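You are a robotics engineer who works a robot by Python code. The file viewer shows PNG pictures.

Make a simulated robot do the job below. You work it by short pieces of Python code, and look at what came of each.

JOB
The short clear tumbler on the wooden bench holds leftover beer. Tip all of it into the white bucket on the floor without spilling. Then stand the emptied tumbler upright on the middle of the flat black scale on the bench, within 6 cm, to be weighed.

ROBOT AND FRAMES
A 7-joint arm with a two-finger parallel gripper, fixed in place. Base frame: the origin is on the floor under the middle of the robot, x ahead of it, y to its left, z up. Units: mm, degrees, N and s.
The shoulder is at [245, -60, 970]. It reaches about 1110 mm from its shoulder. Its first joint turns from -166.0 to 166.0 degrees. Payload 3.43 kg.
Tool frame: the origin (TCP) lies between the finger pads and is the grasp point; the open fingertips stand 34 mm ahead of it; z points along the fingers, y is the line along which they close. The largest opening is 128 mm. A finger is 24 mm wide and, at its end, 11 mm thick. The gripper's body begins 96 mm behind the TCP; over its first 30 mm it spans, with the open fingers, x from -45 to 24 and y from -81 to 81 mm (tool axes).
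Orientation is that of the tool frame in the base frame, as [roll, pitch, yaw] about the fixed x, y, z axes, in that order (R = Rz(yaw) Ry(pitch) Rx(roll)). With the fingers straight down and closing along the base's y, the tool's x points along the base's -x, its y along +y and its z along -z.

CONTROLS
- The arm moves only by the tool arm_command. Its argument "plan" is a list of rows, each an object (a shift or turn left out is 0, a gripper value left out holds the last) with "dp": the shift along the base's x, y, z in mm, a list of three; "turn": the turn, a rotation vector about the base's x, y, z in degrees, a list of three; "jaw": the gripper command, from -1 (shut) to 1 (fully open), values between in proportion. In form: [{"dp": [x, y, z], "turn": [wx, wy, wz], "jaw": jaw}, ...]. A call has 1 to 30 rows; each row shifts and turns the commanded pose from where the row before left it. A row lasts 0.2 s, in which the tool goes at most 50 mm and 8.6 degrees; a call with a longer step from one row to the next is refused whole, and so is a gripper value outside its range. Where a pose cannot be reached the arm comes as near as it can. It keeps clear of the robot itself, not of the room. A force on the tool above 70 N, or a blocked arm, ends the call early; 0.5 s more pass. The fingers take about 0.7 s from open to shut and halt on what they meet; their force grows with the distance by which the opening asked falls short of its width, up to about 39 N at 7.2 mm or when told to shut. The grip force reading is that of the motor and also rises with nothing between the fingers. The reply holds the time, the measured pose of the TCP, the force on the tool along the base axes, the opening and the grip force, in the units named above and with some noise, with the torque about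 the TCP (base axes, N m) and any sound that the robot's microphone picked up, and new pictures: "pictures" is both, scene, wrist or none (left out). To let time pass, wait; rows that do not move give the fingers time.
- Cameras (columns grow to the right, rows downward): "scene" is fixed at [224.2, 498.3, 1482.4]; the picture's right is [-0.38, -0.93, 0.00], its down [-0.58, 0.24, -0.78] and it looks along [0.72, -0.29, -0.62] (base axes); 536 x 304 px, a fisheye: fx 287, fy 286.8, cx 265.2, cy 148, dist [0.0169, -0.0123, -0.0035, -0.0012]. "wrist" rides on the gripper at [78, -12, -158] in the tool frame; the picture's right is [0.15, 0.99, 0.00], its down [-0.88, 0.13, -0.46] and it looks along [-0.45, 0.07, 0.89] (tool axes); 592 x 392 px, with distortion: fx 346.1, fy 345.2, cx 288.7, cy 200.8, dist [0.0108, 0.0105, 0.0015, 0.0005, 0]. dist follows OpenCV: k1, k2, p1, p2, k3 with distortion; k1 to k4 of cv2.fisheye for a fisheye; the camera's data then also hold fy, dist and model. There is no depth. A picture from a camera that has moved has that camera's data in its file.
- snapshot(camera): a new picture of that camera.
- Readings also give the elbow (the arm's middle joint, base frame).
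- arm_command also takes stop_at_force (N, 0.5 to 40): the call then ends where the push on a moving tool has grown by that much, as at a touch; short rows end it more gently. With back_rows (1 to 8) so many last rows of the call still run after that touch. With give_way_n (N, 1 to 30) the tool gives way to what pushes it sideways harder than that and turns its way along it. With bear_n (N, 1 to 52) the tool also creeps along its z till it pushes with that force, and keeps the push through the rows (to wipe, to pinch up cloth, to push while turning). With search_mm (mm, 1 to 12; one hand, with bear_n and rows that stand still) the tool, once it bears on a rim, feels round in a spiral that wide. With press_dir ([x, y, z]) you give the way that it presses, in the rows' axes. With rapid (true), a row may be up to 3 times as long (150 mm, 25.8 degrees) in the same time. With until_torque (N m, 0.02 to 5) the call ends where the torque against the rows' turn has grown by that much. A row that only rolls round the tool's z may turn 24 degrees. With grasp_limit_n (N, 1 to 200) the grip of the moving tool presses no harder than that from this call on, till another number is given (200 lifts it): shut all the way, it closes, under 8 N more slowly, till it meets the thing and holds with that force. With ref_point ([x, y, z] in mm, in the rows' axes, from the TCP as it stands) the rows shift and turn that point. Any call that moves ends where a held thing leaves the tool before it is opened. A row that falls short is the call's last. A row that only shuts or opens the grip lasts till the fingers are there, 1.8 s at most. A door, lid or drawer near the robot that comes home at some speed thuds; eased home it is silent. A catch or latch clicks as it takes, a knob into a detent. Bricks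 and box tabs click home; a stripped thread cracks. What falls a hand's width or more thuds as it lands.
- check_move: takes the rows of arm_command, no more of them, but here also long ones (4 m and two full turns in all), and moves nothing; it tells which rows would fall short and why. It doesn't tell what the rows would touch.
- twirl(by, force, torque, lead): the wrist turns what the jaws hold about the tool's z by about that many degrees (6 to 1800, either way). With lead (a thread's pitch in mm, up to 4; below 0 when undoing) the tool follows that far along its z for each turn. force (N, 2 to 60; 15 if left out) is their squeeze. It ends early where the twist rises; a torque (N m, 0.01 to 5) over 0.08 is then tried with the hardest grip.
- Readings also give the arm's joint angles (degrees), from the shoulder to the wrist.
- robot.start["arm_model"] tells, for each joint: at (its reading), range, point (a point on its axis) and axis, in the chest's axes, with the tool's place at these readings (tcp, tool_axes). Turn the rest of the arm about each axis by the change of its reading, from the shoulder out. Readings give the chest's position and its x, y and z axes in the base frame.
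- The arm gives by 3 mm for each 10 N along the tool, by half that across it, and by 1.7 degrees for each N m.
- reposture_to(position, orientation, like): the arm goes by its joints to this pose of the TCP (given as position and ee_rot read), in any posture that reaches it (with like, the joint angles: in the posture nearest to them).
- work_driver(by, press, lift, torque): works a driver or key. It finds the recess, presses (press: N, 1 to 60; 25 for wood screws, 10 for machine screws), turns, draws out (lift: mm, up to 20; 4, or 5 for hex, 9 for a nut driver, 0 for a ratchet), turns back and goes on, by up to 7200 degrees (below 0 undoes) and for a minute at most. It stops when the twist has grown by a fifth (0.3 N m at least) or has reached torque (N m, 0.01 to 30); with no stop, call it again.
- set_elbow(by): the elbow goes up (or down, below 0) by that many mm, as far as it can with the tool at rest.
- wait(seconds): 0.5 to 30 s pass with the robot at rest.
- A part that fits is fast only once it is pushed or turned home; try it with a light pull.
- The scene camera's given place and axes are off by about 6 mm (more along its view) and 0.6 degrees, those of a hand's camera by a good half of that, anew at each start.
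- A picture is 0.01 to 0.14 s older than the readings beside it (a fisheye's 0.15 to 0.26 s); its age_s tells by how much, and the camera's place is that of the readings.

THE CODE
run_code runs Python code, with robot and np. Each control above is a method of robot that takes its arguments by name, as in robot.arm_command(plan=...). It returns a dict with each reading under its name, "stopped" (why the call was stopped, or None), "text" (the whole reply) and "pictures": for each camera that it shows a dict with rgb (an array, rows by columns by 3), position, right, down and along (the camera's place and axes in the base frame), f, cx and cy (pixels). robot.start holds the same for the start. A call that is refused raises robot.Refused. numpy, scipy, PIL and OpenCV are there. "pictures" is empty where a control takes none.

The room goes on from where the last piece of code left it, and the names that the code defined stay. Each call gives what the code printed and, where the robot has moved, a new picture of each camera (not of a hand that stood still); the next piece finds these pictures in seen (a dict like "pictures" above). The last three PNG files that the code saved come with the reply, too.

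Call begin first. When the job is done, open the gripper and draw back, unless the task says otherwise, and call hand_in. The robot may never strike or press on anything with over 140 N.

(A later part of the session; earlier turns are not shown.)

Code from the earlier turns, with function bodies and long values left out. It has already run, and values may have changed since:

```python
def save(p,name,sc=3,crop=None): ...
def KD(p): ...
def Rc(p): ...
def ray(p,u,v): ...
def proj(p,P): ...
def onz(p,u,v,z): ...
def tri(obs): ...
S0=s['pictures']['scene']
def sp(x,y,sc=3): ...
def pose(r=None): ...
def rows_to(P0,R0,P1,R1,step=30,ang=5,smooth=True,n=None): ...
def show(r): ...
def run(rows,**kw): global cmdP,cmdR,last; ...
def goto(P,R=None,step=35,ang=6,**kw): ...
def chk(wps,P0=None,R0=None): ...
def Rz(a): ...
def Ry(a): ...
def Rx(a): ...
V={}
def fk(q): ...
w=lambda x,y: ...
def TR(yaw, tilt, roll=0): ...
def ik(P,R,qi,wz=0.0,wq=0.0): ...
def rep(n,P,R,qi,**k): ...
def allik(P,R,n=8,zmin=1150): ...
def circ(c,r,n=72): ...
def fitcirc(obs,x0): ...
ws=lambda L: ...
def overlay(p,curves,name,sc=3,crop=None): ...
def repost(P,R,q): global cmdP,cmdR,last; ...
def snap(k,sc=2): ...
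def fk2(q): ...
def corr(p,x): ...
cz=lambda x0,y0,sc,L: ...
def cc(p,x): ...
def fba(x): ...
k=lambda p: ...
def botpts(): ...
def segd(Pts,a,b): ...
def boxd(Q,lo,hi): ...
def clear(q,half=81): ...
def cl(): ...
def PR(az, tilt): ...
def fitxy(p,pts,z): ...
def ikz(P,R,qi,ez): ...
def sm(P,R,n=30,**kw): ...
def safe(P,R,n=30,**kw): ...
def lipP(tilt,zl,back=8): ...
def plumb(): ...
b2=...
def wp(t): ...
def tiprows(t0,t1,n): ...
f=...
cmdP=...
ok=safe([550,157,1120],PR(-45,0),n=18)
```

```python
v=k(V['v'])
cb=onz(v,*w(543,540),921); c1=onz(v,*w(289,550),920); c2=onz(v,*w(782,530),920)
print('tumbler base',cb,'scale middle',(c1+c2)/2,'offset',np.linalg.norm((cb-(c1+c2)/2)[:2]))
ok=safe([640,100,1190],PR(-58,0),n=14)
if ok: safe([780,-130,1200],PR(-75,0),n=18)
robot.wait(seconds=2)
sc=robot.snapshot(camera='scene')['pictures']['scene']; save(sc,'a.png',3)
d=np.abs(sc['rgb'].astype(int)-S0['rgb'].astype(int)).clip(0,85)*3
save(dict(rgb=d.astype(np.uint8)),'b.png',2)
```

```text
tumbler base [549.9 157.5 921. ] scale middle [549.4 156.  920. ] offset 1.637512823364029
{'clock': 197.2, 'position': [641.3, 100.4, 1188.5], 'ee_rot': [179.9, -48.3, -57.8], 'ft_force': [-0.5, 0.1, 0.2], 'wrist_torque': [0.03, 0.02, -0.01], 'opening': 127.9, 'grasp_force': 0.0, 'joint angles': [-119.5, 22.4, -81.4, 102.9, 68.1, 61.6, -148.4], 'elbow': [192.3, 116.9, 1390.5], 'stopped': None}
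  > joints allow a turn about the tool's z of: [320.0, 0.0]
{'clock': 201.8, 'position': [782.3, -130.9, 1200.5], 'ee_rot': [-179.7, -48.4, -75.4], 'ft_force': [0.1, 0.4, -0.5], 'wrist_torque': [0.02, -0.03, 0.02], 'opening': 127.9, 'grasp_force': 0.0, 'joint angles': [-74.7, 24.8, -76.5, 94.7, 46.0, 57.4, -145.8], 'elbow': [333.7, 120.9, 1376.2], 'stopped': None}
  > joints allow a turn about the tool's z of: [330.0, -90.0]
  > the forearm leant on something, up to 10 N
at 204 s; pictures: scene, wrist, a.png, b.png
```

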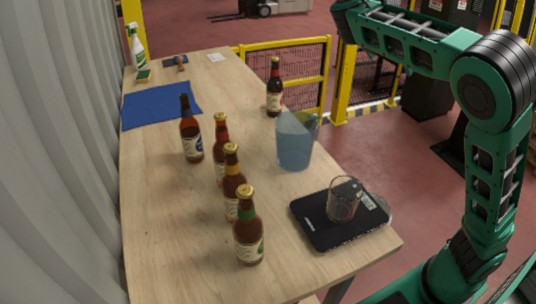

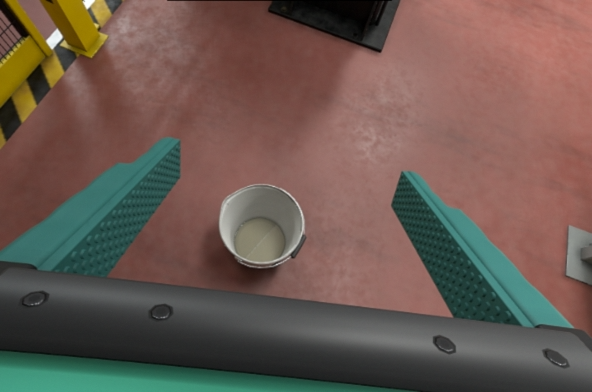

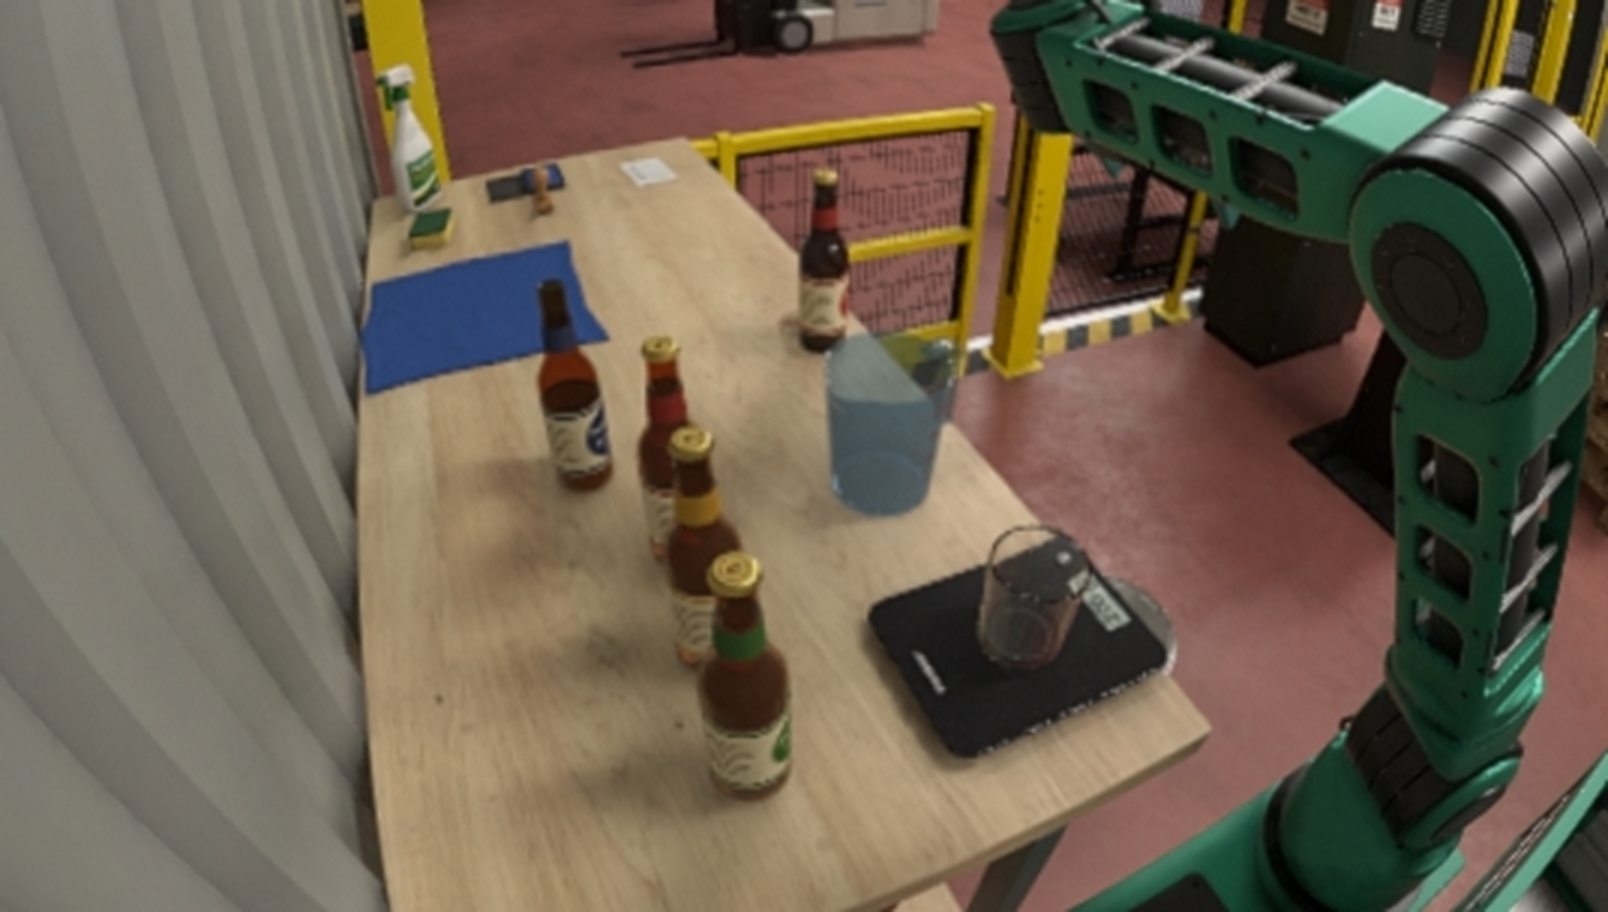

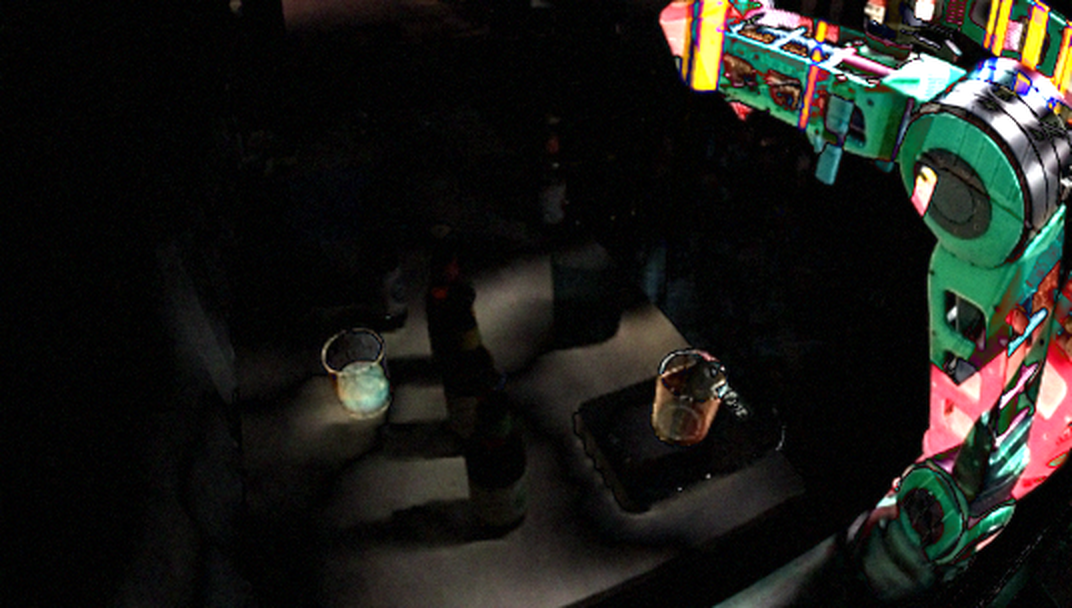

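```python
r=robot.wait(seconds=3); print(r['text'])
p=robot.snapshot(camera='wrist')['pictures']['wrist']
overlay(k(p),[circ(b2[:3],b2[3],40)],'a.png',4,(170,140,360,300))
```

```text
clock: 206.8
position: [781.9, -130.4, 1200.4]
ee_rot: [-179.7, -48.4, -75.2]
ft_force: [0.1, -0.4, -0.4]
mean force: [-0.1, -0.06, -0.1]
wrist_torque: [0.0, -0.01, 0.02]
opening: 127.9
grasp_force: 0.1
joint angles: [-74.9, 24.8, -76.5, 94.8, 46.1, 57.4, -145.8]
elbow: [331.8, 123.0, 1378.3]
chest position: [258.6, 0.1, 965.5]
chest axes: [[0.9999, 0.0, -0.0137], [0.0, 1.0, 0.0], [0.0137, 0.0, 0.9999]]
at 207 s; pictures: scene, wrist, a.png
```

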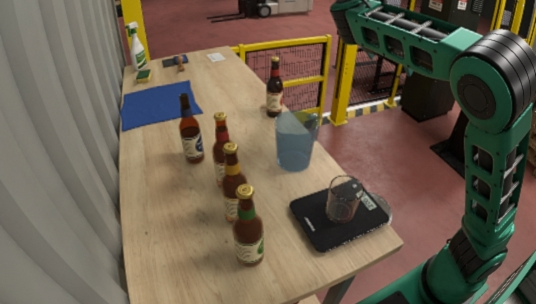

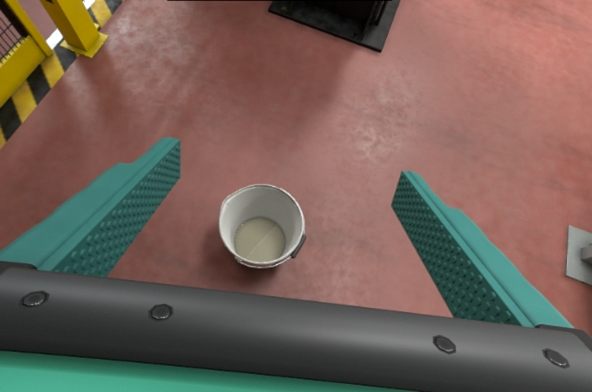

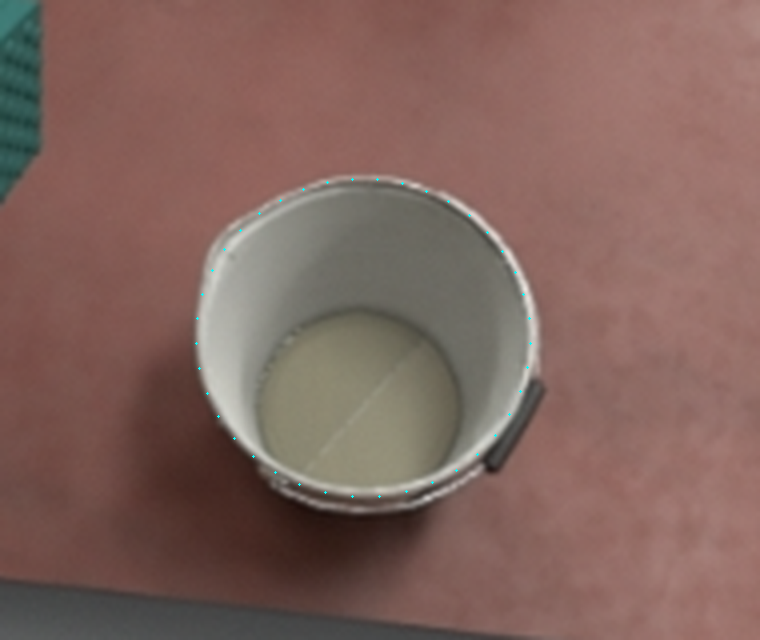

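Request:
hand_in()

```text
Handed in.
```

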